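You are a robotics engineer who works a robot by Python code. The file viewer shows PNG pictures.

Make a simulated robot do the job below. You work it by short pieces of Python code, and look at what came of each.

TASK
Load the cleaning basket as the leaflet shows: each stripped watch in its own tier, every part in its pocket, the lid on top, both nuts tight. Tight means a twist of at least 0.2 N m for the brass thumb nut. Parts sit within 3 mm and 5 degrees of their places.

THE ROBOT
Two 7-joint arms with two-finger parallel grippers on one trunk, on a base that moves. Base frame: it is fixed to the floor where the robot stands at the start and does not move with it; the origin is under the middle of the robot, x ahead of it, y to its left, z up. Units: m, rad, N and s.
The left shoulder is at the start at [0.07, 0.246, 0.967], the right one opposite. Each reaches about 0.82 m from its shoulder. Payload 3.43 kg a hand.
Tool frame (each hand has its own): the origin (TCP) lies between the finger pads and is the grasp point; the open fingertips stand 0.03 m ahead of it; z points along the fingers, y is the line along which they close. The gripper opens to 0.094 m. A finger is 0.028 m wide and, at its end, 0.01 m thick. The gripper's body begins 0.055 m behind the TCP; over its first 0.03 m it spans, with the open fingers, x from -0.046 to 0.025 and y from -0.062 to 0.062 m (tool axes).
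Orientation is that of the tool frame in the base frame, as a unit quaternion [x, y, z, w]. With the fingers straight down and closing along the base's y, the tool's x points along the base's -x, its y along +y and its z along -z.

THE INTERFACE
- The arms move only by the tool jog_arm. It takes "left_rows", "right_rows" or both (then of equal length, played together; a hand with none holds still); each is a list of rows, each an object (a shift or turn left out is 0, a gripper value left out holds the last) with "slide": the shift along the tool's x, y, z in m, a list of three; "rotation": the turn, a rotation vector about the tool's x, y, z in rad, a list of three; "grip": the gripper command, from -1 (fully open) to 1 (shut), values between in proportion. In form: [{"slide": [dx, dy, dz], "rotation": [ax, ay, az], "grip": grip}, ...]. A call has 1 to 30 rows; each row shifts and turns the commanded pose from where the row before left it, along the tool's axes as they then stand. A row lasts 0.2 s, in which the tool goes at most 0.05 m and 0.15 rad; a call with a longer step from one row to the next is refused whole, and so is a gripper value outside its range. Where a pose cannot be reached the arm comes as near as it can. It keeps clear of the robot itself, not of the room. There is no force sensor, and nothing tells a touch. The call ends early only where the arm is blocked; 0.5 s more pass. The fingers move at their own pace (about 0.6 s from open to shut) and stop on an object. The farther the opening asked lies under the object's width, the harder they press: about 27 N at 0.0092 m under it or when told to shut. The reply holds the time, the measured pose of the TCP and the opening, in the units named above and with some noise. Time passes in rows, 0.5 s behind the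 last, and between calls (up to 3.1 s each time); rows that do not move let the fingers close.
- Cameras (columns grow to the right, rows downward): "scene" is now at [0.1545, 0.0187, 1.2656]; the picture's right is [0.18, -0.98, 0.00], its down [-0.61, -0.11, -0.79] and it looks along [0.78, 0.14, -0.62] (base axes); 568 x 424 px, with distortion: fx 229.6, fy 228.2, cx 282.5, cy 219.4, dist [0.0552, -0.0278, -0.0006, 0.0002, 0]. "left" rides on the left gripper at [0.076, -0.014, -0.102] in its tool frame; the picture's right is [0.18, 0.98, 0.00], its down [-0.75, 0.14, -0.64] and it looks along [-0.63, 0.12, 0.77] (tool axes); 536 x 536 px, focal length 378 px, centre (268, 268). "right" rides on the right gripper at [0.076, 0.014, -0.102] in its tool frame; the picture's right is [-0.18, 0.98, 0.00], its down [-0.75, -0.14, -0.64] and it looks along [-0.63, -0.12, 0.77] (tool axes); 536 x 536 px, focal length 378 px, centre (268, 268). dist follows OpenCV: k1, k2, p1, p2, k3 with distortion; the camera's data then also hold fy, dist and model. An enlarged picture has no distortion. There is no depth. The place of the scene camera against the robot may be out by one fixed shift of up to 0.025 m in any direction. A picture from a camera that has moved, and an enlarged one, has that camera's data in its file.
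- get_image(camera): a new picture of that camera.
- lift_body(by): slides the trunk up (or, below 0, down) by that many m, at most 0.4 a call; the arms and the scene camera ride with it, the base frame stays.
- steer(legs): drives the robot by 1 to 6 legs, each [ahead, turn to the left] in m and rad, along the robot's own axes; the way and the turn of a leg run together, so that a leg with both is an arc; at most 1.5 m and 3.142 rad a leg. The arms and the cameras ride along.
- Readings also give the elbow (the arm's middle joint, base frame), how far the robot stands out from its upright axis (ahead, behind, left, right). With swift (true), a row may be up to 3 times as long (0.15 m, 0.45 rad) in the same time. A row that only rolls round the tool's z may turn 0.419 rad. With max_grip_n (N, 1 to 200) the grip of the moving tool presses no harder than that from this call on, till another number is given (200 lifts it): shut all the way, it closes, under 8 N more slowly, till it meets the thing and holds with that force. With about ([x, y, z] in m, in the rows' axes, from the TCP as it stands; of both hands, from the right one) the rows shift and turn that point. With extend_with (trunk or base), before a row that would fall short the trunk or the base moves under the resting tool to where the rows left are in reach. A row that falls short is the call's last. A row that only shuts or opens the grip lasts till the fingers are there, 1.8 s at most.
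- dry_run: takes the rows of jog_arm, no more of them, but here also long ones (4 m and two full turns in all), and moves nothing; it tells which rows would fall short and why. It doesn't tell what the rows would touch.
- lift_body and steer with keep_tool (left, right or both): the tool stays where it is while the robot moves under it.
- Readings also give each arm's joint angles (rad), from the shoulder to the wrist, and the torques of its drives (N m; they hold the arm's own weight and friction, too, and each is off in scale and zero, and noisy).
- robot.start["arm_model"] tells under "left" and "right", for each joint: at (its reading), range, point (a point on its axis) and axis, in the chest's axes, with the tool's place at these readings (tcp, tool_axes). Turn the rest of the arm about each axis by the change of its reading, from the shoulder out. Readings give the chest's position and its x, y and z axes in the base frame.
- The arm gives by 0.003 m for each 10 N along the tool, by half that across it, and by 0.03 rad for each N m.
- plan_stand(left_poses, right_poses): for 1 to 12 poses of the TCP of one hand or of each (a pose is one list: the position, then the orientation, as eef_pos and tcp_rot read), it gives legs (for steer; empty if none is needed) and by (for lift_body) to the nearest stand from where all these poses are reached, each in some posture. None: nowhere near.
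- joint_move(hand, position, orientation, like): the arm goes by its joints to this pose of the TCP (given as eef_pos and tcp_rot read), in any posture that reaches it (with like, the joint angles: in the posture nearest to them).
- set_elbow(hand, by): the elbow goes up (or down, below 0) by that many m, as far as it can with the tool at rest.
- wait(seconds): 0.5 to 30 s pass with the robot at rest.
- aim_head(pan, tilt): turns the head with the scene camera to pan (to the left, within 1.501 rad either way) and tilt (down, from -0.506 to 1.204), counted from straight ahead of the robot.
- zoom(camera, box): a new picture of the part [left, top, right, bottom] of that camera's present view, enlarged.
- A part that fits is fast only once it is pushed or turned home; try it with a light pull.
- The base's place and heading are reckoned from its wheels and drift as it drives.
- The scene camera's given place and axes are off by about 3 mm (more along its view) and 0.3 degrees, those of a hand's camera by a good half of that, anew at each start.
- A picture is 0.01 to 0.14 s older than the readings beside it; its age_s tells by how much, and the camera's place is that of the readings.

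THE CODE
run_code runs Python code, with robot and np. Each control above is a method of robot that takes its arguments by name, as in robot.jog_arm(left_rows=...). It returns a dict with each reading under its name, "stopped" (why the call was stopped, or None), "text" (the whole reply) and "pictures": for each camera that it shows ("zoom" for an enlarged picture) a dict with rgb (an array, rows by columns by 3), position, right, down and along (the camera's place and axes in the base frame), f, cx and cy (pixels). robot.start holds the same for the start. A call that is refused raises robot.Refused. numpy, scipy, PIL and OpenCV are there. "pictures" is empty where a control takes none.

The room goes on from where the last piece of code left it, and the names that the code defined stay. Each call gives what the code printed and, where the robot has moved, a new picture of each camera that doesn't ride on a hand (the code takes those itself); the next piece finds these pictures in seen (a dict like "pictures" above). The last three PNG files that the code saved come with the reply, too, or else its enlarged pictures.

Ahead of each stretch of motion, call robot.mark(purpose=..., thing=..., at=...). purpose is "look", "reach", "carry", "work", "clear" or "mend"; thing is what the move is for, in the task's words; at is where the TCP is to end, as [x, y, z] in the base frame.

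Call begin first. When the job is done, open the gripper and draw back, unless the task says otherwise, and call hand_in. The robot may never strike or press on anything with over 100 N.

Request:
begin()

```text
The code runs in /workdir/runs/start0.
time: 0.0
left_eef_pos: [0.4664, 0.3565, 1.0505]
left_tcp_rot: [0.0, 1.0, 0.0, 0.0]
left_width: 0.0941
left_joint angles: [2.96, -0.04, -0.346, 1.522, 0.644, -1.761, 0.199]
left_joint torques: [8.95, -2.45, -1.01, -11.29, 0.03, -0.03, 0.01]
left_elbow: [0.1513, 0.2442, 1.2453]
right_eef_pos: [0.3563, -0.0449, 1.1546]
right_tcp_rot: [0.0, 1.0, 0.0, 0.0]
right_width: 0.0939
right_joint angles: [2.754, 0.321, 1.222, 1.414, 1.768, 2.356, -2.974]
right_joint torques: [7.51, 3.33, 2.35, -5.84, 0.07, 0.11, -0.06]
right_elbow: [0.1889, -0.3108, 1.2267]
trunk travel left (down, up): [-0.547, 0.293]
robot x, y, heading: [0.0005, -0.0001, -0.001]
stands out: [0.515, 0.272, 0.418, 0.386]
chest position: [0.0005, 0.0003, 0.9673]
chest axes: [[1.0, 0.0, -0.0001], [0.0, 1.0, -0.0001], [0.0001, 0.0001, 1.0]]
head pan, tilt: [0.176, 0.665]
at 0 s; pictures: scene
```

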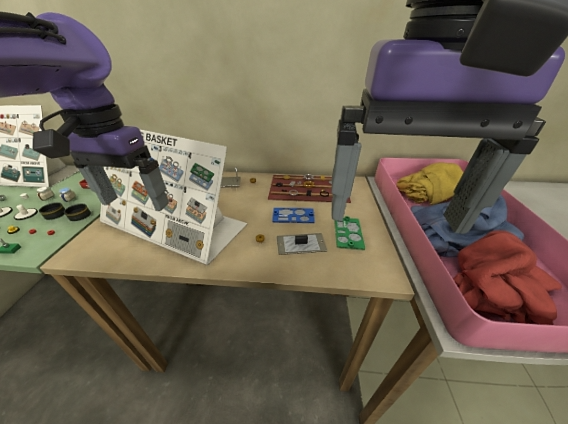

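```python
import numpy as np, cv2
from PIL import Image
def save(p,name):
    Image.fromarray(p['rgb']).save(name)
print(robot.start.keys())
print({k:v for k,v in robot.start['pictures']['scene'].items() if k!='rgb'})
z=robot.zoom(camera='scene',box=[95,120,235,270]); save(z['pictures']['zoom'],'a.png')
print({k:v for k,v in z['pictures']['zoom'].items() if k!='rgb'}, z['pictures']['zoom']['rgb'].shape)
z=robot.zoom(camera='scene',box=[210,150,380,270]); save(z['pictures']['zoom'],'b.png')
l=robot.get_image(camera='left'); save(l['pictures']['left'],'c.png')
print(robot.start['arm_model'])
```

```text
dict_keys(['stopped', 'text', 'time', 'left_eef_pos', 'left_tcp_rot', 'left_width', 'left_joint angles', 'left_joint torques', 'left_elbow', 'right_eef_pos', 'right_tcp_rot', 'right_width', 'right_joint angles', 'right_joint torques', 'right_elbow', 'trunk travel left (down, up)', 'robot x, y, heading', 'stands out', 'chest position', 'chest axes', 'head pan, tilt', 'pictures', 'arm_model'])
{'position': array([0.1545, 0.0187, 1.2656]), 'right': array([ 0.1756, -0.9845,  0.    ]), 'down': array([-0.6069, -0.1083, -0.7874]), 'along': array([ 0.7751,  0.1383, -0.6165]), 'f': 229.6, 'cx': 282.5, 'cy': 219.4, 'fy': 228.2, 'dist': array([ 0.0552, -0.0278, -0.0006,  0.0002,  0.    ]), 'model': 'radial', 'age_s': 0.035}
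{'position': array([0.1545, 0.0187, 1.2656]), 'right': array([ 0.1756, -0.9845,  0.    ]), 'down': array([-0.6069, -0.1083, -0.7874]), 'along': array([ 0.7751,  0.1383, -0.6165]), 'f': 646.7, 'cx': 607.9, 'cy': 278.2, 'age_s': 0.035} (421, 568, 3)
{'left': {'at': [2.96008, -0.03979, -0.34592, 1.52123, 0.64333, -1.76121, 0.19914], 'range': [[-1.15192, 2.96706], [-0.40143, 2.56563], [-2.56563, 2.56563], [0.03491, 2.51327], [-2.86234, 2.86234], [-2.86234, 2.86234], [-3.00197, 3.00197]], 'point': [[0.0699, 0.177, 0.0001], [0.0699, 0.2462, 0.0001], [0.0856, 0.2428, 0.0855], [0.1496, 0.2448, 0.28], [0.2537, 0.2791, 0.2978], [0.4665, 0.3556, 0.2734], [0.4665, 0.3556, 0.2184]], 'axis': [[0.0, -1.0, -0.0001], [-0.9836, 0.0, 0.1804], [-0.1803, 0.0398, -0.9828], [-0.3268, 0.94, 0.098], [-0.9355, -0.3365, 0.1076], [-0.1718, -0.8489, 0.4999], [-0.0006, -0.0002, 1.0]], 'slides': [False, False, False, False, False, False, False], 'tcp': [0.4666, 0.3557, 0.0834], 'tool_axes': [[-1.0, 0.0002, -0.0006], [0.0002, 1.0, 0.0002], [0.0006, 0.0002, -1.0]]}, 'right': {'at': [2.75448, 0.32027, 1.22103, 1.41319, 1.76872, 2.35689, -2.97369], 'range': [[-1.15192, 2.96706], [-0.40143, 2.56563], [-2.56563, 2.56563], [0.03491, 2.51327], [-2.86234, 2.86234], [-2.86234, 2.86234], [-3.00197, 3.00197]], 'point': [[0.0699, -0.1771, 0.0001], [0.0699, -0.2463, 0.0001], [0.101, -0.2737, 0.0764], [0.1864, -0.3111, 0.2588], [0.2462, -0.2355, 0.3139], [0.3554, -0.0464, 0.3778], [0.3554, -0.0464, 0.3228]], 'axis': [[0.0, -1.0, -0.0001], [0.926, 0.0, -0.3775], [0.3583, -0.3149, 0.8789], [-0.8292, 0.3253, 0.4546], [0.4799, 0.8312, 0.2807], [-0.1445, 0.854, -0.4999], [0.0, 0.0004, -1.0]], 'slides': [False, False, False, False, False, False, False], 'tcp': [0.3554, -0.0464, 0.1878], 'tool_axes': [[-1.0, 0.0002, 0.0],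 [0.0002, 1.0, 0.0004], [0.0, 0.0004, -1.0]]}}
at 0 s; pictures: a.png, b.png, c.png
```

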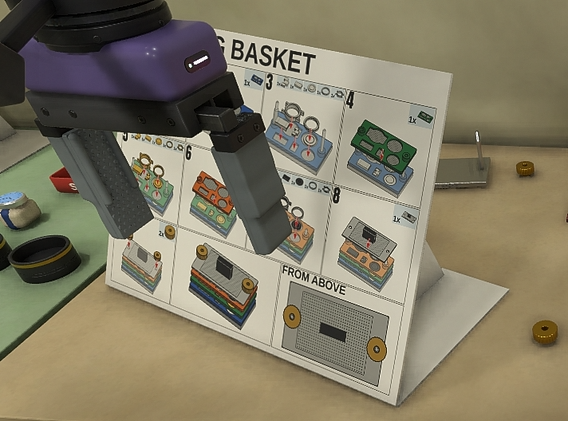

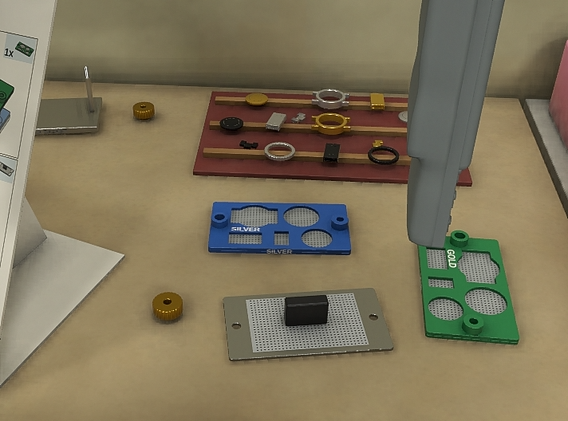

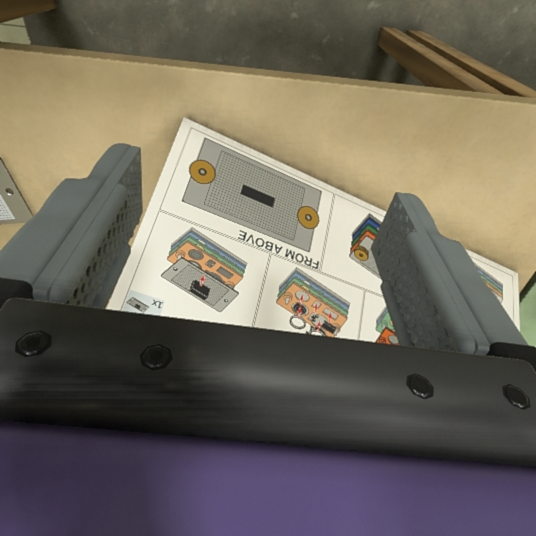

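```python
r=robot.get_image(camera='right'); save(r['pictures']['right'],'a.png')
print({k:v for k,v in r['pictures']['right'].items() if k!='rgb'})
z=robot.zoom(camera='scene',box=[260,160,354,230]); save(z['pictures']['zoom'],'b.png')
z=robot.zoom(camera='scene',box=[145,140,239,210]); save(z['pictures']['zoom'],'c.png')
```

```text
{'position': array([ 0.2815, -0.0309,  1.2583]), 'right': array([0.1835, 0.983 , 0.0013]), 'down': array([ 0.7536, -0.1416,  0.642 ]), 'along': array([ 0.6312, -0.1168, -0.7668]), 'f': 377.8, 'cx': 268.0, 'cy': 268.0, 'age_s': 0.02}
at 0 s; pictures: a.png, b.png, c.png
```

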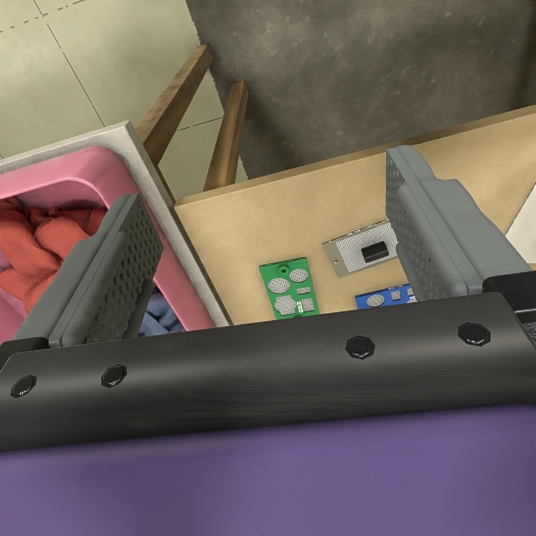

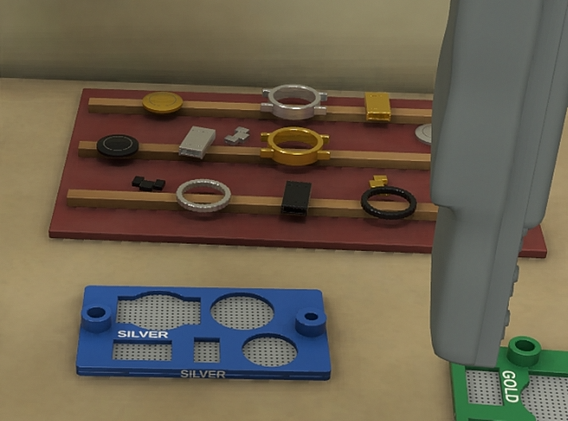

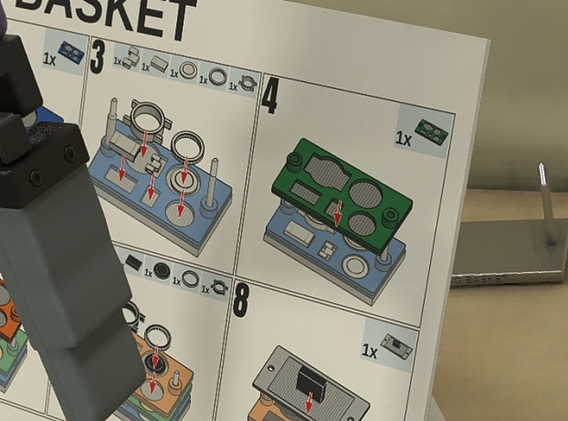

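```python
from scipy.spatial.transform import Rotation as Rot
def ray(p,u,v):
    f=p['f']; fy=p.get('fy',f)
    if 'dist' in p and p['dist'] is not None:
        K=np.array([[f,0,p['cx']],[0,fy,p['cy']],[0,0,1.]])
        x,y=cv2.undistortPoints(np.array([[[u,v]]],float),K,np.array(p['dist']))[0,0]
    else:
        x,y=(u-p['cx'])/f,(v-p['cy'])/fy
    d=np.array(p['along'])+x*np.array(p['right'])+y*np.array(p['down'])
    return np.array(p['position']),d/np.linalg.norm(d)
def onz(p,u,v,z):
    o,d=ray(p,u,v); return o+d*(z-o[2])/d[2]
def tri(obs):
    A=np.zeros((3,3));b=np.zeros(3);rs=[ray(*o) for o in obs]
    for o,d in rs:
        M=np.eye(3)-np.outer(d,d);A+=M;b+=M@o
    X=np.linalg.solve(A,b)
    return X,[float(np.linalg.norm(np.cross(X-o,d))) for o,d in rs]
def proj(p,X):
    X=np.atleast_2d(X)-p['position']
    x=X@p['right']/(X@p['along']);y=X@p['down']/(X@p['along'])
    if 'dist' in p and p['dist'] is not None:
        k1,k2,p1,p2,k3=p['dist'];r2=x*x+y*y;s=1+k1*r2+k2*r2**2+k3*r2**3
        x,y=x*s+2*p1*x*y+p2*(r2+2*x*x),y*s+p1*(r2+2*y*y)+2*p2*x*y
    return np.stack([p['cx']+p['f']*x,p['cy']+p.get('fy',p['f'])*y],1)
np.set_printoptions(precision=4,suppress=True,linewidth=150)
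R0=r['pictures']['right']; L0=l['pictures']['left']; S0=robot.start['pictures']['scene']
zs=robot.zoom(camera='scene',box=[210,150,380,270])['pictures']['zoom']
print(tri([(zs,473,321),(R0,284,270)]))
print(tri([(zs,373,317),(R0,336,261)]))
print(tri([(zs,236,326),(L0,10,192)]))
print(tri([(S0,413,293),(R0,176,205)]))
for n,uv in dict(nut1=(167,306),nut2=(144,110),base=(90,110),matL=(192,173),matR=(472,185),matFar=(210,93),blue=(280,228),green=(470,290),lid=(305,325)).items():
    print(n,onz(zs,*uv,0.77))
```

```text
(array([ 0.6342, -0.0788,  0.8337]), [0.006990607955219613, 0.006990607955219624])
(array([ 0.6474, -0.0008,  0.8135]), [0.007023593897350468, 0.00702359389735048])
(array([0.6303, 0.1089, 0.7954]), [0.0014670428526433413, 0.0014670428526432895])
(array([ 0.5134, -0.2074,  0.8126]), [0.007528200335564426, 0.007528200335564459])
nut1 [0.6689 0.1828 0.77  ]
nut2 [1.0345 0.309  0.77  ]
base [1.0219 0.3796 0.77  ]
matL [0.8962 0.2115 0.77  ]
matR [ 0.9281 -0.1105  0.77  ]
matFar [1.0975 0.2328 0.77  ]
blue [0.8082 0.095  0.77  ]
green [ 0.7421 -0.0988  0.77  ]
lid [0.6663 0.0522 0.77  ]
at 0 s; pictures: 008_zoom.png
```

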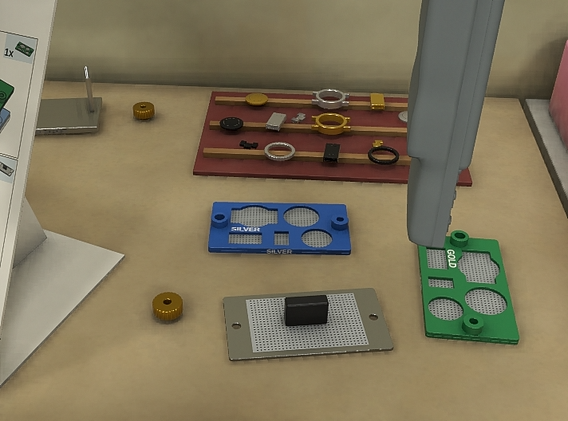

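```python
ST={'last':robot.start}
def upd(res):
    if 'left_eef_pos' in res: ST['last']=res
    return res
def pose(h):
    s=ST['last']; return np.array(s[h+'_eef_pos'],float),Rot.from_quat(s[h+'_tcp_rot'])
def down(yaw,tilt=0.0):
    # fingers down; yaw 0: closing along base y, tool x to -x. tilt>0: fingers lean away (towards tool -x)
    return Rot.from_euler('z',yaw)*Rot.from_quat([0,1,0,0])*Rot.from_euler('y',-tilt)
CMD={h:(np.array(robot.start[h+'_eef_pos'],float),Rot.from_quat(robot.start[h+'_tcp_rot'])) for h in('left','right')}
def rows_from(p0,R0_,samples):
    rows=[];p,R=p0,R0_
    for (q,Q,g) in samples:
        row={'slide':[float(x) for x in R.inv().apply(q-p)],'rotation':[float(x) for x in (R.inv()*Q).as_rotvec()]}
        if g is not None: row['grip']=float(g)
        rows.append(row);p,R=q,Q
    return rows
def gcmd(w): return float(np.clip(1-2*w/0.094,-1,1))
def line(p0,Ra,p1,Rb,n=None,v=0.04,w=0.12,g=None):
    rv=(Ra.inv()*Rb).as_rotvec()
    if n is None: n=int(max(1,np.ceil(max(np.linalg.norm(p1-p0)/v,np.linalg.norm(rv)/w)*1.25)))
    t=np.arange(1,n+1)/n
    s=t-0.25*np.sin(2*np.pi*t)/(2*np.pi) if n>2 else t
    return [(p0+(p1-p0)*k,Ra*Rot.from_rotvec(rv*k),g) for k in s]
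def show(res,hs=('left','right')):
    print('t',res['time'],'stopped',res['stopped'])
    for h in hs:
        R=Rot.from_quat(res[h+'_tcp_rot'])
        print(h,res[h+'_eef_pos'],'ypr',np.degrees((R*Rot.from_quat([0,1,0,0]).inv()).as_euler('ZYX')).round(2),'w',res[h+'_width'],'q',res[h+'_joint angles'])
pl,Rl=CMD['left'];pr,Rr=CMD['right']
tl=np.array([0.45,0.36,1.22]);tr=np.array([0.36,-0.24,1.15])
sl=line(pl,Rl,tl,Rl,n=6);sr=line(pr,Rr,tr,Rr,n=6)
d=robot.dry_run(left_rows=rows_from(pl,Rl,sl),right_rows=rows_from(pr,Rr,sr));print(d['text'])
```

```text
right hand would fall short: row 2, 3, 4, 5, 6 (row 2: joint 7 at its end (1 is at the shoulder); short by 0.019 m and 0.017 rad; another posture of the arm reaches the last pose; with extend_with the robot looks for a place from which the rows are in reach)
at 0 s; pictures: scene
```

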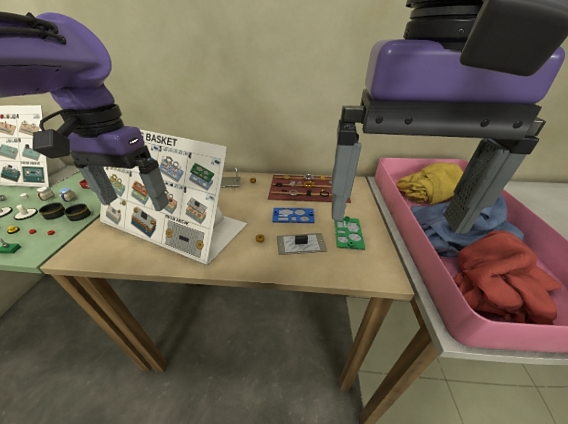

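```python
from scipy.optimize import least_squares
AM=robot.start['arm_model']
def fk(h,q,pts=False):
    m=AM[h];R=np.eye(3);t=np.zeros(3);P=[]
    for i in range(7):
        a=np.array(m['axis'][i]);a=a/np.linalg.norm(a);p=np.array(m['point'][i])
        P.append(R@p+t)
        Ri=cv2.Rodrigues(a*(q[i]-m['at'][i]))[0]
        t=R@(p-Ri@p)+t;R=R@Ri
    T=np.array(m['tool_axes']).T
    out=(R@np.array(m['tcp'])+t,R@T)
    return out+(np.array(P),) if pts else out
def ik(h,p,R,q0,reg=0.01):
    lo,hi=np.array(AM[h]['range']).T;Rm=R.as_matrix()
    q0=np.clip(q0,lo+0.011,hi-0.011)
    def f(q):
        a,B=fk(h,q)
        return np.r_[(a-p)*5,cv2.Rodrigues(B@Rm.T)[0].ravel(),reg*(q-q0)]
    s=least_squares(f,q0,bounds=(lo+0.01,hi-0.01),max_nfev=60)
    e=f(s.x);return s.x,np.linalg.norm(e[:3])/5,np.linalg.norm(e[3:6])
def iks(h,p,R,n=30,seed=0):
    rg=np.random.default_rng(seed);lo,hi=np.array(AM[h]['range']).T;out=[]
    for i in range(n):
        q,e,a=ik(h,p,R,rg.uniform(lo,hi),reg=0.002)
        if e<0.002 and a<0.01: out.append(q)
    return out
ch=np.array(robot.start['chest position'])
for h in('left','right'):
    print(fk(h,robot.start[h+'_joint angles'])[0]+ch)
for q in iks('right',np.array([0.36,-0.26,1.15])-ch,down(0)):
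    print(q.round(2),(fk('right',q,True)[2][3]+ch).round(2))
for yaw in (-0.3,-0.6,-0.9):
    sr=line(pr,Rr,tr,down(yaw),n=7)
    print(yaw,robot.dry_run(right_rows=rows_from(pr,Rr,sr))['text'])
```

```text
[0.467  0.3558 1.0504]
[ 0.356  -0.0462  1.155 ]
[2.85 0.86 1.09 1.63 1.12 2.85 2.64] [ 0.14 -0.45  1.16]
[ 2.96  0.81  0.94  1.63  0.46 -2.69  1.86] [ 0.13 -0.44  1.18]
[ 2.96  0.81  0.94  1.63  0.46 -2.69  1.86] [ 0.13 -0.44  1.18]
[ 2.96  0.81  0.94  1.63  0.46 -2.69  1.86] [ 0.13 -0.44  1.18]
[2.96 0.81 0.94 1.63 1.32 2.69 2.72] [ 0.13 -0.44  1.18]
[ 2.94  0.82  0.96  1.63  0.47 -2.71  1.88] [ 0.13 -0.44  1.18]
[2.85 0.86 1.09 1.63 1.12 2.85 2.64] [ 0.14 -0.45  1.16]
[ 2.85  0.86  1.09  1.63  0.55 -2.85  2.07] [ 0.14 -0.45  1.16]
[ 0.03  2.5  -2.54  1.63  0.4  -2.43  1.47] [ 0.09 -0.41  1.21]
[ 2.85  0.86  1.08  1.63  0.55 -2.85  2.06] [ 0.14 -0.45  1.16]
[ 2.85  0.85  1.08  1.63  0.55 -2.84  2.06] [ 0.14 -0.45  1.16]
[ 2.86  0.85  1.08  1.63  0.54 -2.83  2.05] [ 0.14 -0.45  1.16]
[ 2.96  0.81  0.94  1.63  0.46 -2.69  1.86] [ 0.13 -0.44  1.18]
[-0.29  2.28 -2.05  1.63  1.12  2.85  2.64] [ 0.14 -0.45  1.16]
[ 2.85  0.86  1.09  1.63  0.55 -2.85  2.07] [ 0.14 -0.45  1.16]
-0.3 right hand would fall short: row 5, 6 (row 5: joint 7 at its end (1 is at the shoulder); short by 0.034 m and 0.052 rad; another posture of the arm reaches the last pose; with extend_with the robot looks for a place from which the rows are in reach)
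-0.6 every row is in reach
-0.9 every row is in reach
at 0 s; pictures: scene
```

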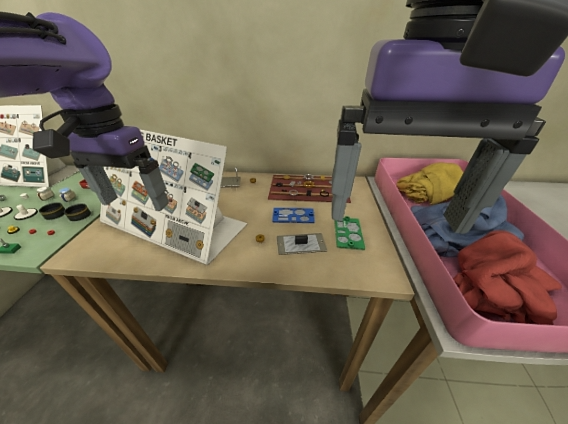

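```python
def play(L=None,R=None,**kw):
    # L,R: lists of samples (p,Rot,grip)
    n=max(len(L or []),len(R or []));res=None
    for i in range(0,n,30):
        a={}
        for h,S in(('left',L),('right',R)):
            if S:
                S=S+[S[-1]]*(n-len(S));seg=S[i:i+30]
                a[h+'_rows']=rows_from(*CMD[h],seg)
        res=upd(robot.jog_arm(**a,**kw))
        for h,S in(('left',L),('right',R)):
            if S:
                S=S+[S[-1]]*(n-len(S));CMD[h]=(np.array(S[i:i+30][-1][0]),S[i:i+30][-1][1])
        if res['stopped']:
            print('STOPPED',res['text']);break
    return res
robot.mark(purpose='look',thing='leaflet',at=[0.45,0.36,1.22])
res=play(line(pl,Rl,tl,Rl,n=7),line(pr,Rr,tr,down(-0.6),n=7));show(res);print(res['text']);print(res['pictures'].keys())
z=robot.zoom(camera='scene',box=[95,120,235,270]); save(z['pictures']['zoom'],'a.png')
z=robot.zoom(camera='scene',box=[100,130,194,200]); save(z['pictures']['zoom'],'b.png')
z=robot.zoom(camera='scene',box=[95,170,189,240]); save(z['pictures']['zoom'],'c.png')
```

```text
t 2.1 stopped None
left [0.4499, 0.3595, 1.2214] ypr [ 0.   -0.11  0.  ] w 0.0941 q [2.864, 0.075, -0.288, 0.824, 1.201, -2.749, 0.897]
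right [0.358, -0.2422, 1.1498] ypr [-34.44   0.21   0.29] w 0.0939 q [2.971, 0.77, 0.923, 1.637, 1.442, 2.599, -2.864]
time: 2.1
left_eef_pos: [0.4499, 0.3595, 1.2214]
left_tcp_rot: [0.0, 1.0, 0.0, 0.001]
left_width: 0.0941
left_joint angles: [2.864, 0.075, -0.288, 0.824, 1.201, -2.749, 0.897]
left_joint torques: [9.28, -2.82, 0.39, -10.02, 0.08, -0.05, -0.01]
left_elbow: [0.1752, 0.2803, 1.2335]
right_eef_pos: [0.358, -0.2422, 1.1498]
right_tcp_rot: [0.296, 0.955, 0.003, -0.001]
right_width: 0.0939
right_joint angles: [2.971, 0.77, 0.923, 1.637, 1.442, 2.599, -2.864]
right_joint torques: [6.78, -7.29, 2.81, -5.0, -0.01, 0.19, -0.09]
right_elbow: [0.1275, -0.4313, 1.1831]
left joints allow a turn about the tool's z of: [4.189, -2.094]
right joints allow a turn about the tool's z of: [5.934, 0.0]
trunk travel left (down, up): [-0.547, 0.293]
robot x, y, heading: [0.0005, -0.0001, -0.001]
stands out: [0.511, 0.272, 0.422, 0.51]
chest position: [0.0006, 0.0005, 0.9674]
chest axes: [[1.0, 0.0, -0.0002], [0.0, 1.0, -0.0002], [0.0002, 0.0002, 1.0]]
head pan, tilt: [0.176, 0.665]
dict_keys([])
at 2 s; pictures: scene, a.png, b.png, c.png
```

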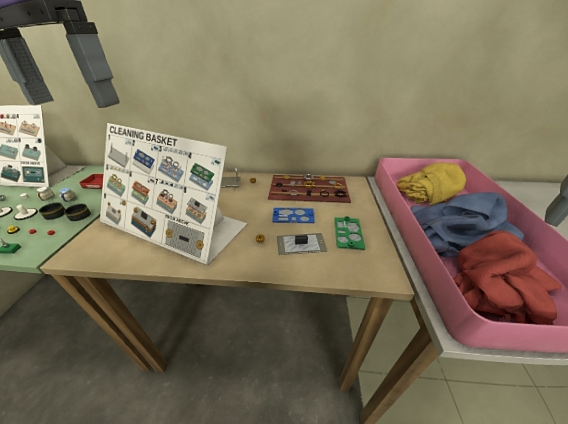

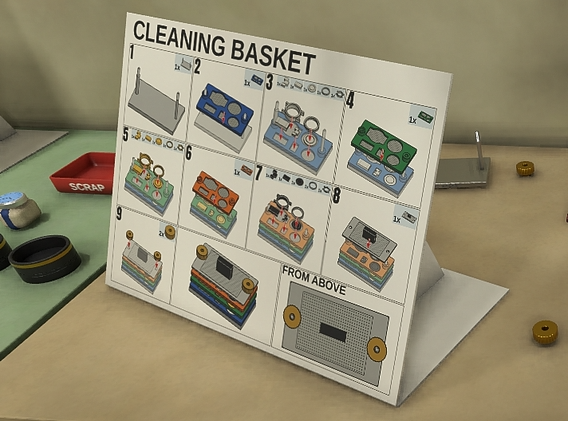

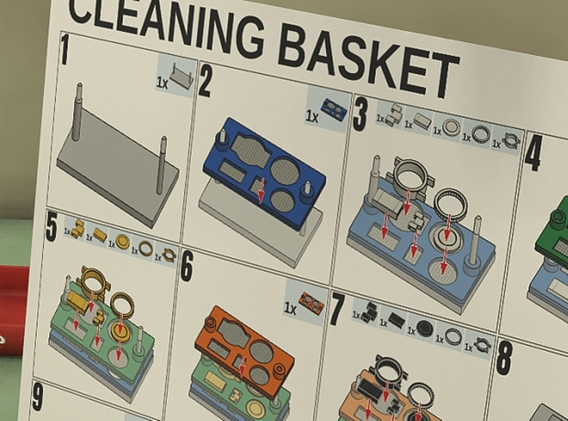

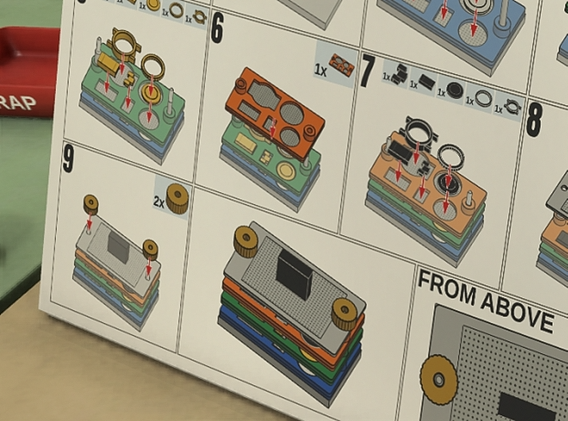

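```python
S1=robot.get_image(camera='scene')['pictures']['scene']
z=robot.zoom(camera='scene',box=[262,160,356,230]); Zmat0=z['pictures']['zoom']; save(Zmat0,'a.png')
L1=robot.get_image(camera='left')['pictures']['left']; save(L1,'b.png')
z=robot.zoom(camera='scene',box=[150,200,244,270]); save(z['pictures']['zoom'],'c.png')
print(tri([(S1,207.5,264),(L0,185,117)]))
```

```text
(array([0.5207, 0.286 , 0.795 ]), [0.000934392655258213, 0.0009343926552582951])
at 2 s; pictures: a.png, b.png, c.png
```

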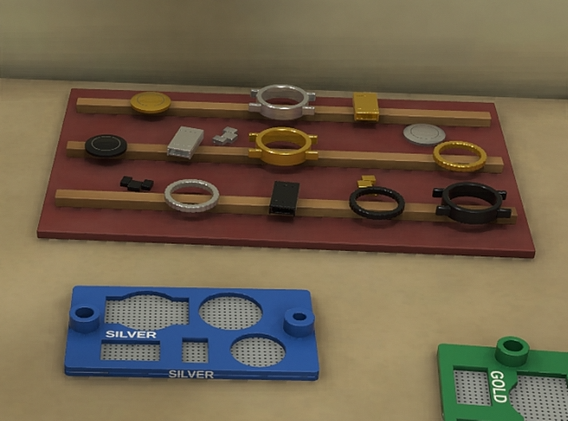

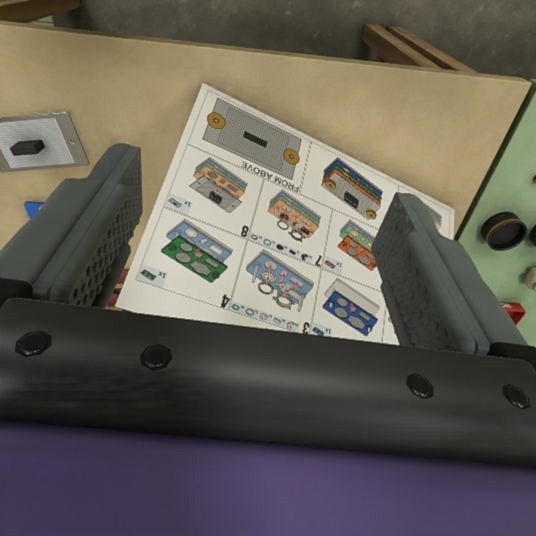

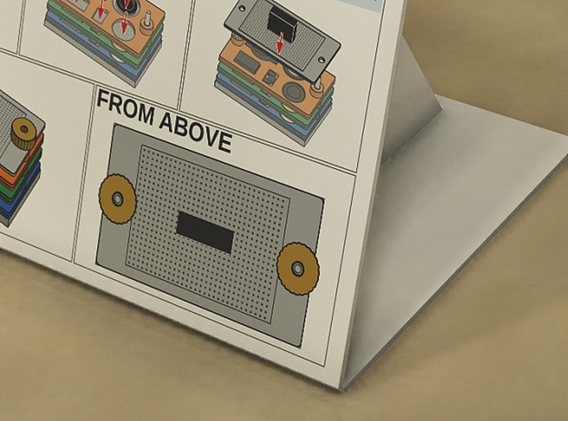

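```python
print('leaf top R',tri([(S1,227,146),(L1,117,307)]))
print('leaf bot R',tri([(L0,185,117),(L1,204,83)]), tri([(S1,207.5,264),(L1,204,83)]))
print('leaf bot L',tri([(L0,519,272),(L1,454,205)]), tri([(S1,100.5,221),(L1,454,205)]))
print('lid hole',tri([(L0,10,192),(L1,73,140)]),tri([(zs,236,326),(L1,73,140)]))
zt=0.795
for n,uv in dict(tFL=(41,268),tFR=(413,293),tBR=(367,176),leafTL=(107,124),standR=(247,223),binFL=(450,335)).items(): print(n,onz(S1,*uv,zt))
for n,uv in dict(nut1=(167,312),nut2=(144,116),baseFR=(97,133),baseBR=(102,104),matL=(192,175),matR=(472,187),matFar=(210,93),blue=(280,232),green=(470,294),lid=(305,325)).items():
    print(n,onz(zs,*uv,zt))
print(onz(L1,533,80,zt),onz(L1,0,22,zt))
```

```text
leaf top R (array([0.6698, 0.2466, 1.0617]), [0.0007314043946373604, 0.00073140439463744])
leaf bot R (array([0.5157, 0.2886, 0.8068]), [0.00030416412538120655, 0.00030416412538099524]) (array([0.5204, 0.2866, 0.7948]), [0.0015532998376130741, 0.0015532998376129696])
leaf bot L (array([0.6142, 0.6765, 0.8236]), [0.0005639031077446471, 0.0005639031077445269]) (array([0.6252, 0.6897, 0.8026]), [0.0017774342949114753, 0.0017774342949116292])
lid hole (array([0.6218, 0.1168, 0.8098]), [0.0006131631841247105, 0.0006131631841247262]) (array([0.6289, 0.1094, 0.7945]), [0.0002567816830968231, 0.0002567816830969772])
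tFL [0.4372 0.6969 0.795 ]
tFR [ 0.5245 -0.2235  0.795 ]
tBR [ 1.1133 -0.1827  0.795 ]
leafTL [1.5713 1.4751 0.795 ]
standR [0.7071 0.2347 0.795 ]
binFL [ 0.4354 -0.2693  0.795 ]
nut1 [0.6354 0.1725 0.795 ]
nut2 [0.9751 0.2901 0.795 ]
baseFR [0.9247 0.3343 0.795 ]
baseBR [0.9961 0.3516 0.795 ]
matL [0.8548 0.2008 0.795 ]
matR [ 0.885  -0.1038  0.795 ]
matFar [1.0499 0.222  0.795 ]
blue [0.7686 0.0902 0.795 ]
green [ 0.7068 -0.0926  0.795 ]
lid [0.6405 0.0505 0.795 ]
[0.4378 0.7047 0.795 ] [0.4962 0.0452 0.795 ]
at 2 s; pictures: none, as the robot has not moved
```

```python
robot.mark(purpose='look',thing='room between robot and table',at=[0.45,0.36,1.22])
res=upd(robot.aim_head(pan=0.176,tilt=1.15));print(res['pictures'].keys())
S2=robot.get_image(camera='scene')['pictures']['scene'];print({k:v for k,v in S2.items() if k!='rgb'})
Image.fromarray(S2['rgb']).resize((1136,848),Image.BICUBIC).save('a.png')
def P7(p,R): return [float(x) for x in p]+[float(x) for x in R.as_quat()]
print(robot.plan_stand(left_poses=[P7([0.96,0.39,0.85],down(0.1)),P7([0.96,0.39,0.95],down(0.1)),P7([1.0,0.15,0.84],down(0.1)),P7([0.93,-0.06,0.84],down(0.1)),P7([0.64,0.05,0.84],down(0.1))])['text'])
```

```text
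dict_keys([])
{'position': array([0.119 , 0.0122, 1.2223]), 'right': array([ 0.1756, -0.9845,  0.    ]), 'down': array([-0.898 , -0.1602, -0.4098]), 'along': array([ 0.4034,  0.072 , -0.9122]), 'f': 229.6, 'cx': 282.5, 'cy': 219.4, 'fy': 228.2, 'dist': array([ 0.0552, -0.0278, -0.0006,  0.0002,  0.    ]), 'model': 'radial', 'age_s': 0.016}
legs: [[0.0, 0.197], [0.3824, 0.0], [0.0, -0.721]]
by: 0.2
at 3 s; pictures: scene, a.png
```

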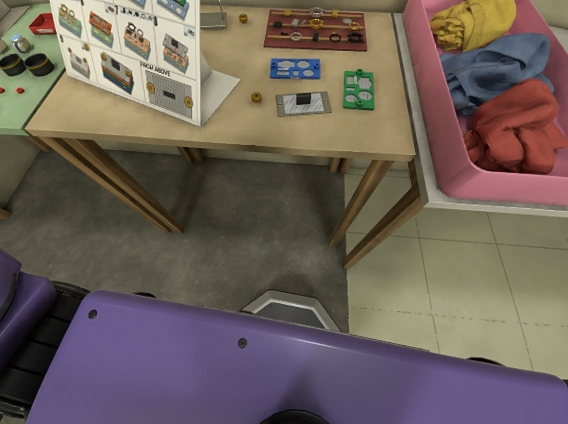

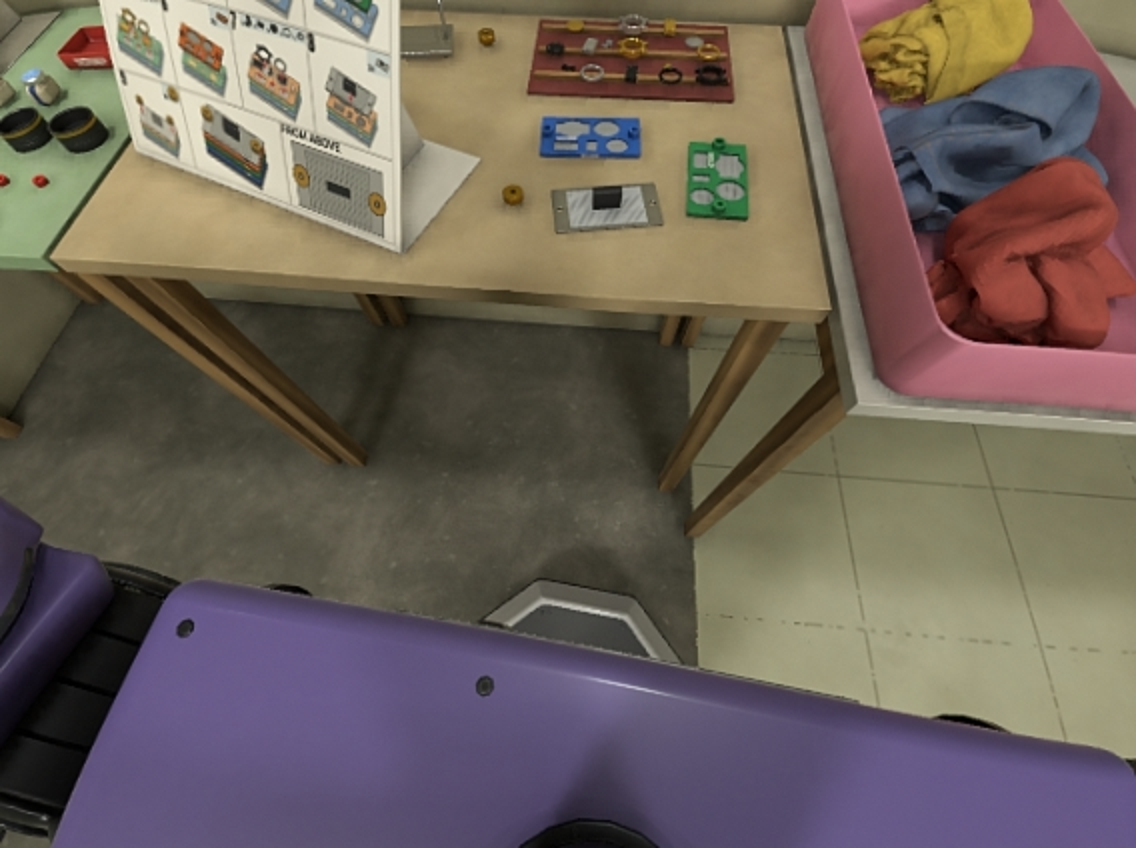

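```python
for z in(1.0,1.05,1.1): print('chest',z,onz(S2,300,325,z),onz(S2,95,290,z),onz(S2,555,372,z))
for z in(0.1,0.2,0.3): print('base',z,onz(S2,272,290,z),onz(S2,316,298,z),onz(S2,241,310,z),onz(S2,340,331,z))
for uv in((331,244),(338,245),(343,267),(348,268),(183,232),(165,231)): print('leg',onz(S2,*uv,0))
for uv in((26,129),(414,154),(392,14),(428,202),(567,210)):print(onz(S2,*uv,0.795))
for n,uv in dict(tFL=((41,268),(26,129)),tFR=((413,293),(414,154)),nut=((260,238),(256.5,97))).items(): print(n,tri([(S1,*uv[0]),(S2,*uv[1])]))
q=robot.start['left_joint angles']
def reach(h,stand,p,R,n=8):
    x,y,hd,zc=stand;Rz=Rot.from_euler('z',hd)
    pp=Rz.inv().apply(np.array(p)-[x,y,zc]);return iks(h,pp,Rz.inv()*R,n=n)
for dz in(-0.14,-0.2,-0.28,-0.35,-0.42):
    best=0
    for d in np.arange(0.5,0.68,0.02):
        qq,e,a=ik('left',np.array([0.07+d,0.246,dz]),down(0),np.array([2.3,0.0,-0.3,1.0,0.3,-1.5,0.2]),reg=0.001)
        if e<0.001 and a<0.005: best=d;bq=qq
    print(dz,best,bq.round(2))
```

```text
chest 1.0 [ 0.12   -0.0031  1.    ] [0.1173 0.1856 1.    ] [ 0.1215 -0.2118  1.    ]
chest 1.05 [0.1198 0.0003 1.05  ] [0.1177 0.1466 1.05  ] [ 0.1209 -0.1614  1.05  ]
chest 1.1 [0.1196 0.0038 1.1   ] [0.118  0.1076 1.1   ] [ 0.1204 -0.111   1.1   ]
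base 0.1 [0.2474 0.0851 0.1   ] [ 0.2486 -0.1216  0.1   ] [0.1383 0.206  0.1   ] [ 0.1324 -0.2391  0.1   ]
base 0.2 [0.236  0.0786 0.2   ] [ 0.2371 -0.1097  0.2   ] [0.1365 0.1887 0.2   ] [ 0.1312 -0.2167  0.2   ]
base 0.3 [0.2245 0.0721 0.3   ] [ 0.2255 -0.0978  0.3   ] [0.1348 0.1715 0.3   ] [ 0.13   -0.1943  0.3   ]
leg [ 0.5585 -0.1828  0.    ]
leg [ 0.5595 -0.2213 -0.    ]
leg [ 0.4415 -0.2564  0.    ]
leg [ 0.4409 -0.2827  0.    ]
leg [0.4835 0.6478 0.    ]
leg [0.4719 0.7483 0.    ]
[0.4355 0.6968 0.795 ]
[ 0.5237 -0.222   0.795 ]
[ 1.0989 -0.1762  0.795 ]
[ 0.4    -0.2442  0.795 ]
[ 0.4298 -0.5198  0.795 ]
tFL (array([0.4424, 0.7106, 0.7859]), [0.0005735458599828927, 0.0005735458599831241])
tFR (array([ 0.528 , -0.2251,  0.7905]), [0.0006187955243339765, 0.00061879552433386])
nut (array([0.6334, 0.1717, 0.8055]), [0.00028561974287237465, 0.0002856197428724757])
-0.14 0.6200000000000001 [ 1.88 -0.01 -0.02  0.44  0.56 -1.74  0.53]
-0.2 0.6200000000000001 [ 1.81 -0.01 -0.05  0.48  0.52 -1.59  0.46]
-0.28 0.6200000000000001 [ 1.55 -0.01 -0.07  0.24  0.54 -1.57  0.45]
-0.35 0.6000000000000001 [ 1.56 -0.02 -0.07  0.46  0.44 -1.29  0.34]
-0.42 0.5800000000000001 [ 1.39 -0.01 -0.06  0.38  0.4  -1.2   0.32]
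at 3 s; pictures: none, as the robot has not moved
```

```python
def arcs(legs,s=(0,0,0)):
    x,y,h=s;P=[]
    for L,t in legs:
        for k in range(50):
            x+=L/50*np.cos(h+t/100);y+=L/50*np.sin(h+t/100);h+=t/50;P.append((x,y,h))
    return np.array(P)
goal=np.array([0.288,0.045,-0.505])
s=least_squares(lambda a:arcs([(a[0]*0.5,a[1]),(a[0]*0.5,a[2])])[-1]-goal,[0.3,0.3,-0.8]);a=s.x
legs=[[a[0]/2,a[1]],[a[0]/2,a[2]]];print(legs)
P=arcs(legs);print('leg gap',np.min(np.hypot(P[:,0]-0.44,P[:,1]+0.256))-0.272)
robot.mark(purpose='reach',thing='blue tier',at=[0.86,0.14,1.42])
res=upd(robot.lift_body(by=0.2));show(res)
res=upd(robot.steer(legs=[[float(x) for x in l_] for l_ in legs]));print(res['text'])
res=upd(robot.aim_head(pan=0.85,tilt=0.9))
```

```text
[[np.float64(0.15140817042646557), np.float64(0.558112796201677)], [np.float64(0.15140817042646557), np.float64(-1.063112796203375)]]
leg gap 0.0652017200435655
t 6.5 stopped None
left [0.4516, 0.36, 1.4213] ypr [0. 0. 0.] w 0.0941 q [2.859, 0.072, -0.3, 0.819, 1.218, -2.756, 0.899]
right [0.3573, -0.2431, 1.3505] ypr [-34.44   0.18   0.19] w 0.0939 q [2.96, 0.775, 0.939, 1.637, 1.424, 2.615, -2.869]
time: 11.7
left_eef_pos: [0.8585, 0.1362, 1.4207]
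left_tcp_rot: [0.253, 0.967, 0.0, 0.001]
left_width: 0.0941
left_joint angles: [2.862, 0.072, -0.298, 0.82, 1.218, -2.759, 0.902]
left_joint torques: [9.24, -3.18, -0.03, -9.38, 0.06, -0.05, 0.0]
left_elbow: [0.5783, 0.1984, 1.439]
right_eef_pos: [0.4823, -0.3422, 1.3497]
right_tcp_rot: [0.528, 0.849, 0.003, -0.001]
right_width: 0.0939
right_joint angles: [2.962, 0.771, 0.937, 1.634, 1.424, 2.616, -2.873]
right_joint torques: [6.25, -6.4, 3.0, -4.87, 0.04, 0.09, -0.07]
right_elbow: [0.1864, -0.3924, 1.3862]
trunk travel left (down, up): [-0.747, 0.093]
robot x, y, heading: [0.2887, 0.0469, -0.511]
stands out: [0.511, 0.272, 0.421, 0.511]
chest position: [0.2892, 0.0435, 1.1666]
chest axes: [[0.8718, -0.4899, -0.0003], [0.4899, 0.8718, 0.0003], [0.0001, -0.0004, 1.0]]
head pan, tilt: [0.176, 1.148]
at 13 s; pictures: scene
```

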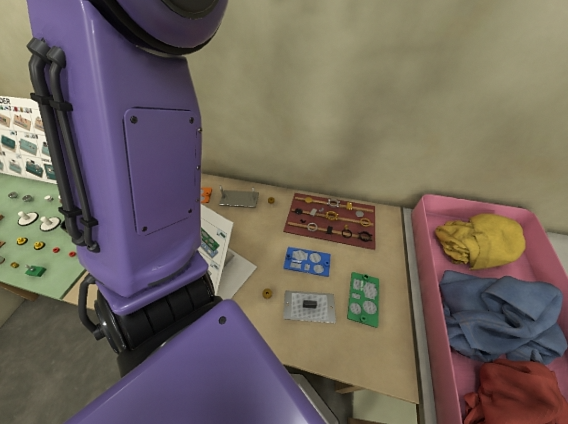

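```python
def meas(h):
    return pose(h)
CMD['left']=pose('left');CMD['right']=pose('right')
S3=robot.get_image(camera='scene')['pictures']['scene'];print({k:v for k,v in S3.items() if k!='rgb'})
def zoom(cam,box,name=None):
    z=robot.zoom(camera=cam,box=[float(b) for b in box]);p=z['pictures']['zoom']
    if name: save(p,name)
    return p
Zb=zoom('scene',[190,165,284,235],'a.png')
Zm=zoom('scene',[282,185,382,259],'b.png')
g=robot.get_image(camera='left');print(g.keys());L2=g['pictures']['left'];save(L2,'c.png')
```

```text
{'position': array([0.4182, 0.0503, 1.4415]), 'right': array([ 0.3306, -0.9438, -0.0001]), 'down': array([-0.7398, -0.2591, -0.621 ]), 'along': array([ 0.586 ,  0.2053, -0.7838]), 'f': 229.6, 'cx': 282.5, 'cy': 219.4, 'fy': 228.2, 'dist': array([ 0.0552, -0.0278, -0.0006,  0.0002,  0.    ]), 'model': 'radial', 'age_s': 0.034}
dict_keys(['stopped', 'text', 'taken', 'pictures'])
at 13 s; pictures: a.png, b.png, c.png
```

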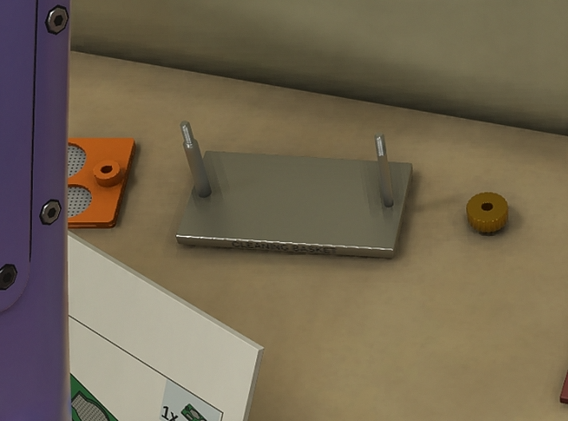

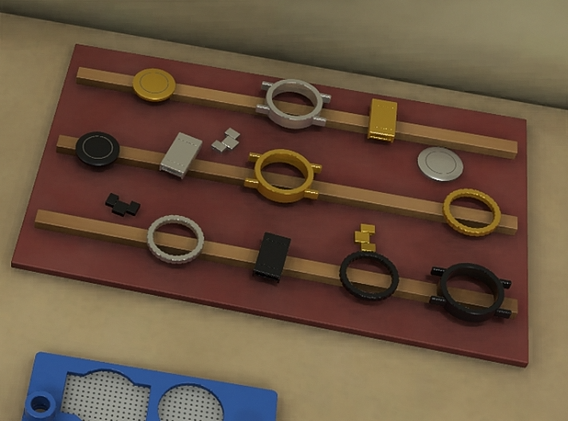

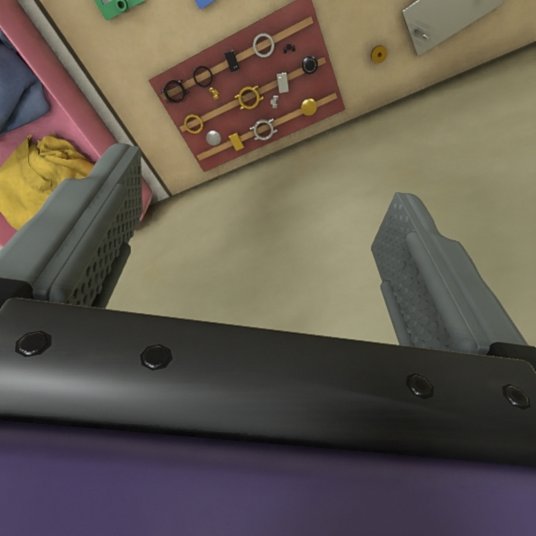

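```python
ZLm=zoom('left',[140,0,350,180],'a.png')
Zt=zoom('scene',[255,235,385,332],'b.png')
ZLb=zoom('left',[360,0,536,110],'c.png')
for p in(ZLm,ZLb):print({k:v for k,v in p.items() if k!='rgb'},p['rgb'].shape)
```

```text
{'position': array([0.7838, 0.1621, 1.5249]), 'right': array([ 0.3215,  0.9469, -0.0006]), 'down': array([ 0.7258, -0.246 ,  0.6424]), 'along': array([ 0.6082, -0.207 , -0.7663]), 'f': 964.3, 'cx': 326.7, 'cy': 684.0, 'age_s': 0.05} (536, 536, 3)
{'position': array([0.7838, 0.1621, 1.5249]), 'right': array([ 0.3215,  0.9469, -0.0006]), 'down': array([ 0.7258, -0.246 ,  0.6424]), 'along': array([ 0.6082, -0.207 , -0.7663]), 'f': 1150.6, 'cx': -280.2, 'cy': 816.2, 'age_s': 0.05} (536, 536, 3)
at 13 s; pictures: a.png, b.png, c.png
```

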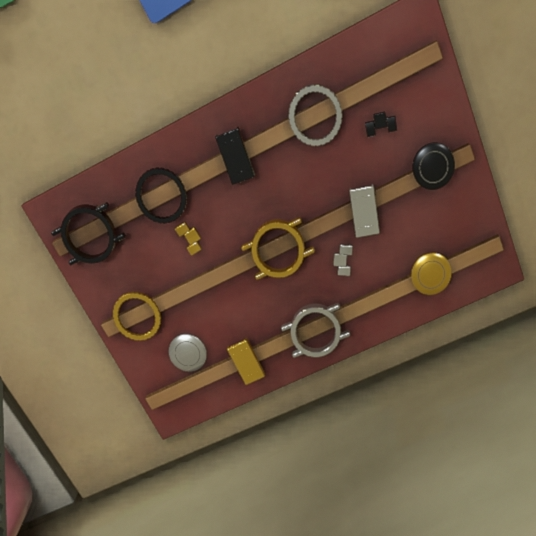

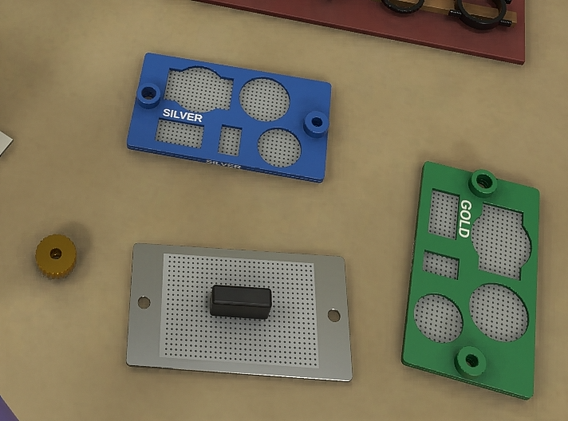

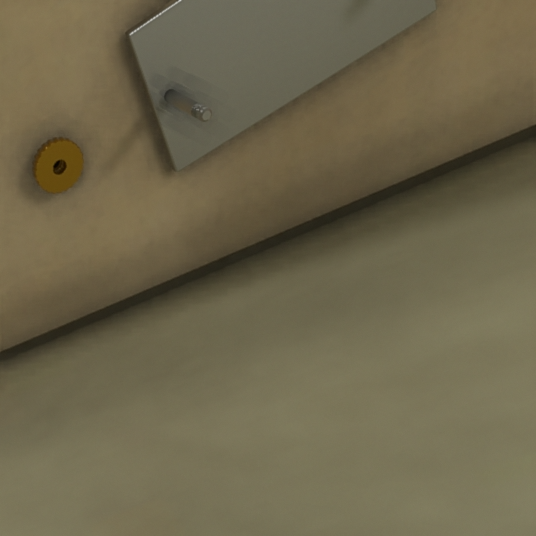

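```python
pairs=dict(matFL=((77,44),(523,279)),matFR=((527,119),(164,438)),matNR=((528,362),(22,205)),goldback=((154,84),(431,273)),silvback=((440,163),(187,353)),blackback=((97,149),(433,165)),silvcase=((295,102),(316,331)),goldcase=((283,173),(278,250)),blackcase=((471,289),(88,233)),silvbez=((175,238),(315,115)),goldlink=((365,237),(188,238)))
for n,(a,b) in pairs.items(): print(n,tri([(Zm,*a),(ZLm,*b)]))
for n,(a,b) in dict(nut2=((487,207),(59,167)),postR=((379.5,136),(201,112)),baseBR=((413,164),(176,170)),baseFR=((393,250),(129,36))).items(): print(n,tri([(Zb,*a),(ZLb,*b)]))
def ortho(p,c,z,size=0.16,res=900,name=None,yaw=0.0,grid=0.01,marks=()):
    # top-down view, up = +x(rotated by yaw), left = +y
    s=size/res;ii,jj=np.meshgrid(np.arange(res),np.arange(res),indexing='ij')
    a=(res/2-ii)*s;b=(res/2-jj)*s;cy_,sy_=np.cos(yaw),np.sin(yaw)
    X=np.stack([c[0]+a*cy_-b*sy_,c[1]+a*sy_+b*cy_,np.full(a.shape,z)],-1).reshape(-1,3)
    uv=proj(p,X).reshape(res,res,2).astype(np.float32)
    im=cv2.remap(p['rgb'],uv[...,0],uv[...,1],cv2.INTER_CUBIC)
    if grid:
        ov=im.copy();n=int(size/2/grid)
        for k in range(-n,n+1):
            q=int(round(res/2-k*grid/s));col=(255,255,0) if k==0 else (0,255,255)
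            cv2.line(ov,(q,0),(q,res),col,1);cv2.line(ov,(0,q),(res,q),col,1)
        im=cv2.addWeighted(im,0.75,ov,0.25,0)
        for k in range(-n,n+1):
            q=int(round(res/2-k*grid/s))
            cv2.putText(im,'%d'%round(k*grid*1000),(q-8,12),0,0.38,(255,255,255),1);cv2.putText(im,'%d'%round(k*grid*1000),(2,q+4),0,0.38,(255,255,255),1)
    for m in marks:
        m=np.atleast_2d(m);d=m[:,:2]-np.array(c[:2]);a=d[:,0]*cy_+d[:,1]*sy_;b=-d[:,0]*sy_+d[:,1]*cy_
        pts=np.stack([res/2-b/s,res/2-a/s],1)
        if len(pts)==1: cv2.drawMarker(im,tuple(int(round(x)) for x in pts[0]),(255,0,0),0,14,1)
        else: cv2.polylines(im,[np.round(pts*16).astype(np.int32)],True,(255,0,255),1,cv2.LINE_AA,4)
    if name: Image.fromarray(im).save(name)
    return im
Zblue=zoom('scene',[260,225,354,295])
c=onz(Zt,230,120,0.803);print(c)
ortho(Zblue,c,0.803,name='a.png')
c=onz(Zb,290,200,0.805);print(c)
ortho(Zb,c,0.805,name='b.png',size=0.2)
```

```text
matFL (array([1.0447, 0.2214, 0.7946]), [0.003660613207270866, 0.003660613207271007])
matFR (array([ 1.0745, -0.0811,  0.7953]), [0.004605616861037485, 0.004605616861037492])
matNR (array([ 0.8828, -0.0999,  0.7963]), [0.004030571549427039, 0.004030571549427022])
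goldback (array([1.0158, 0.1587, 0.8047]), [0.0036729556987334924, 0.003672955698733538])
silvback (array([ 1.0149, -0.0325,  0.7984]), [0.003377841437775534, 0.003377841437775403])
blackback (array([0.9486, 0.1781, 0.8047]), [0.003461831536116129, 0.0034618315361162827])
silvcase (array([1.0279, 0.0667, 0.8074]), [0.004170823384729193, 0.004170823384729143])
goldcase (array([0.9648, 0.0609, 0.8085]), [0.0033972899222939183, 0.0033972899222939608])
blackcase (array([ 0.9112, -0.0602,  0.8118]), [0.0039845375825598925, 0.003984537582559898])
silvbez (array([0.8953, 0.1126, 0.8056]), [0.003557354228610969, 0.003557354228610913])
goldlink (array([0.9389, 0.0027, 0.7998]), [0.0029730845178438012, 0.002973084517843789])
nut2 (array([0.9724, 0.2936, 0.803 ]), [0.0035120016435768718, 0.003512001643576889])
postR (array([0.9553, 0.3535, 0.8615]), [0.0028758915658609217, 0.0028758915658607894])
baseBR (array([0.9961, 0.3555, 0.799 ]), [0.004039282406798806, 0.004039282406798681])
baseFR (array([0.9244, 0.3384, 0.7964]), [0.003496278984610921, 0.0034962789846109915])
[0.7606 0.0896 0.803 ]
[0.9356 0.4099 0.805 ]
at 13 s; pictures: a.png, b.png
```

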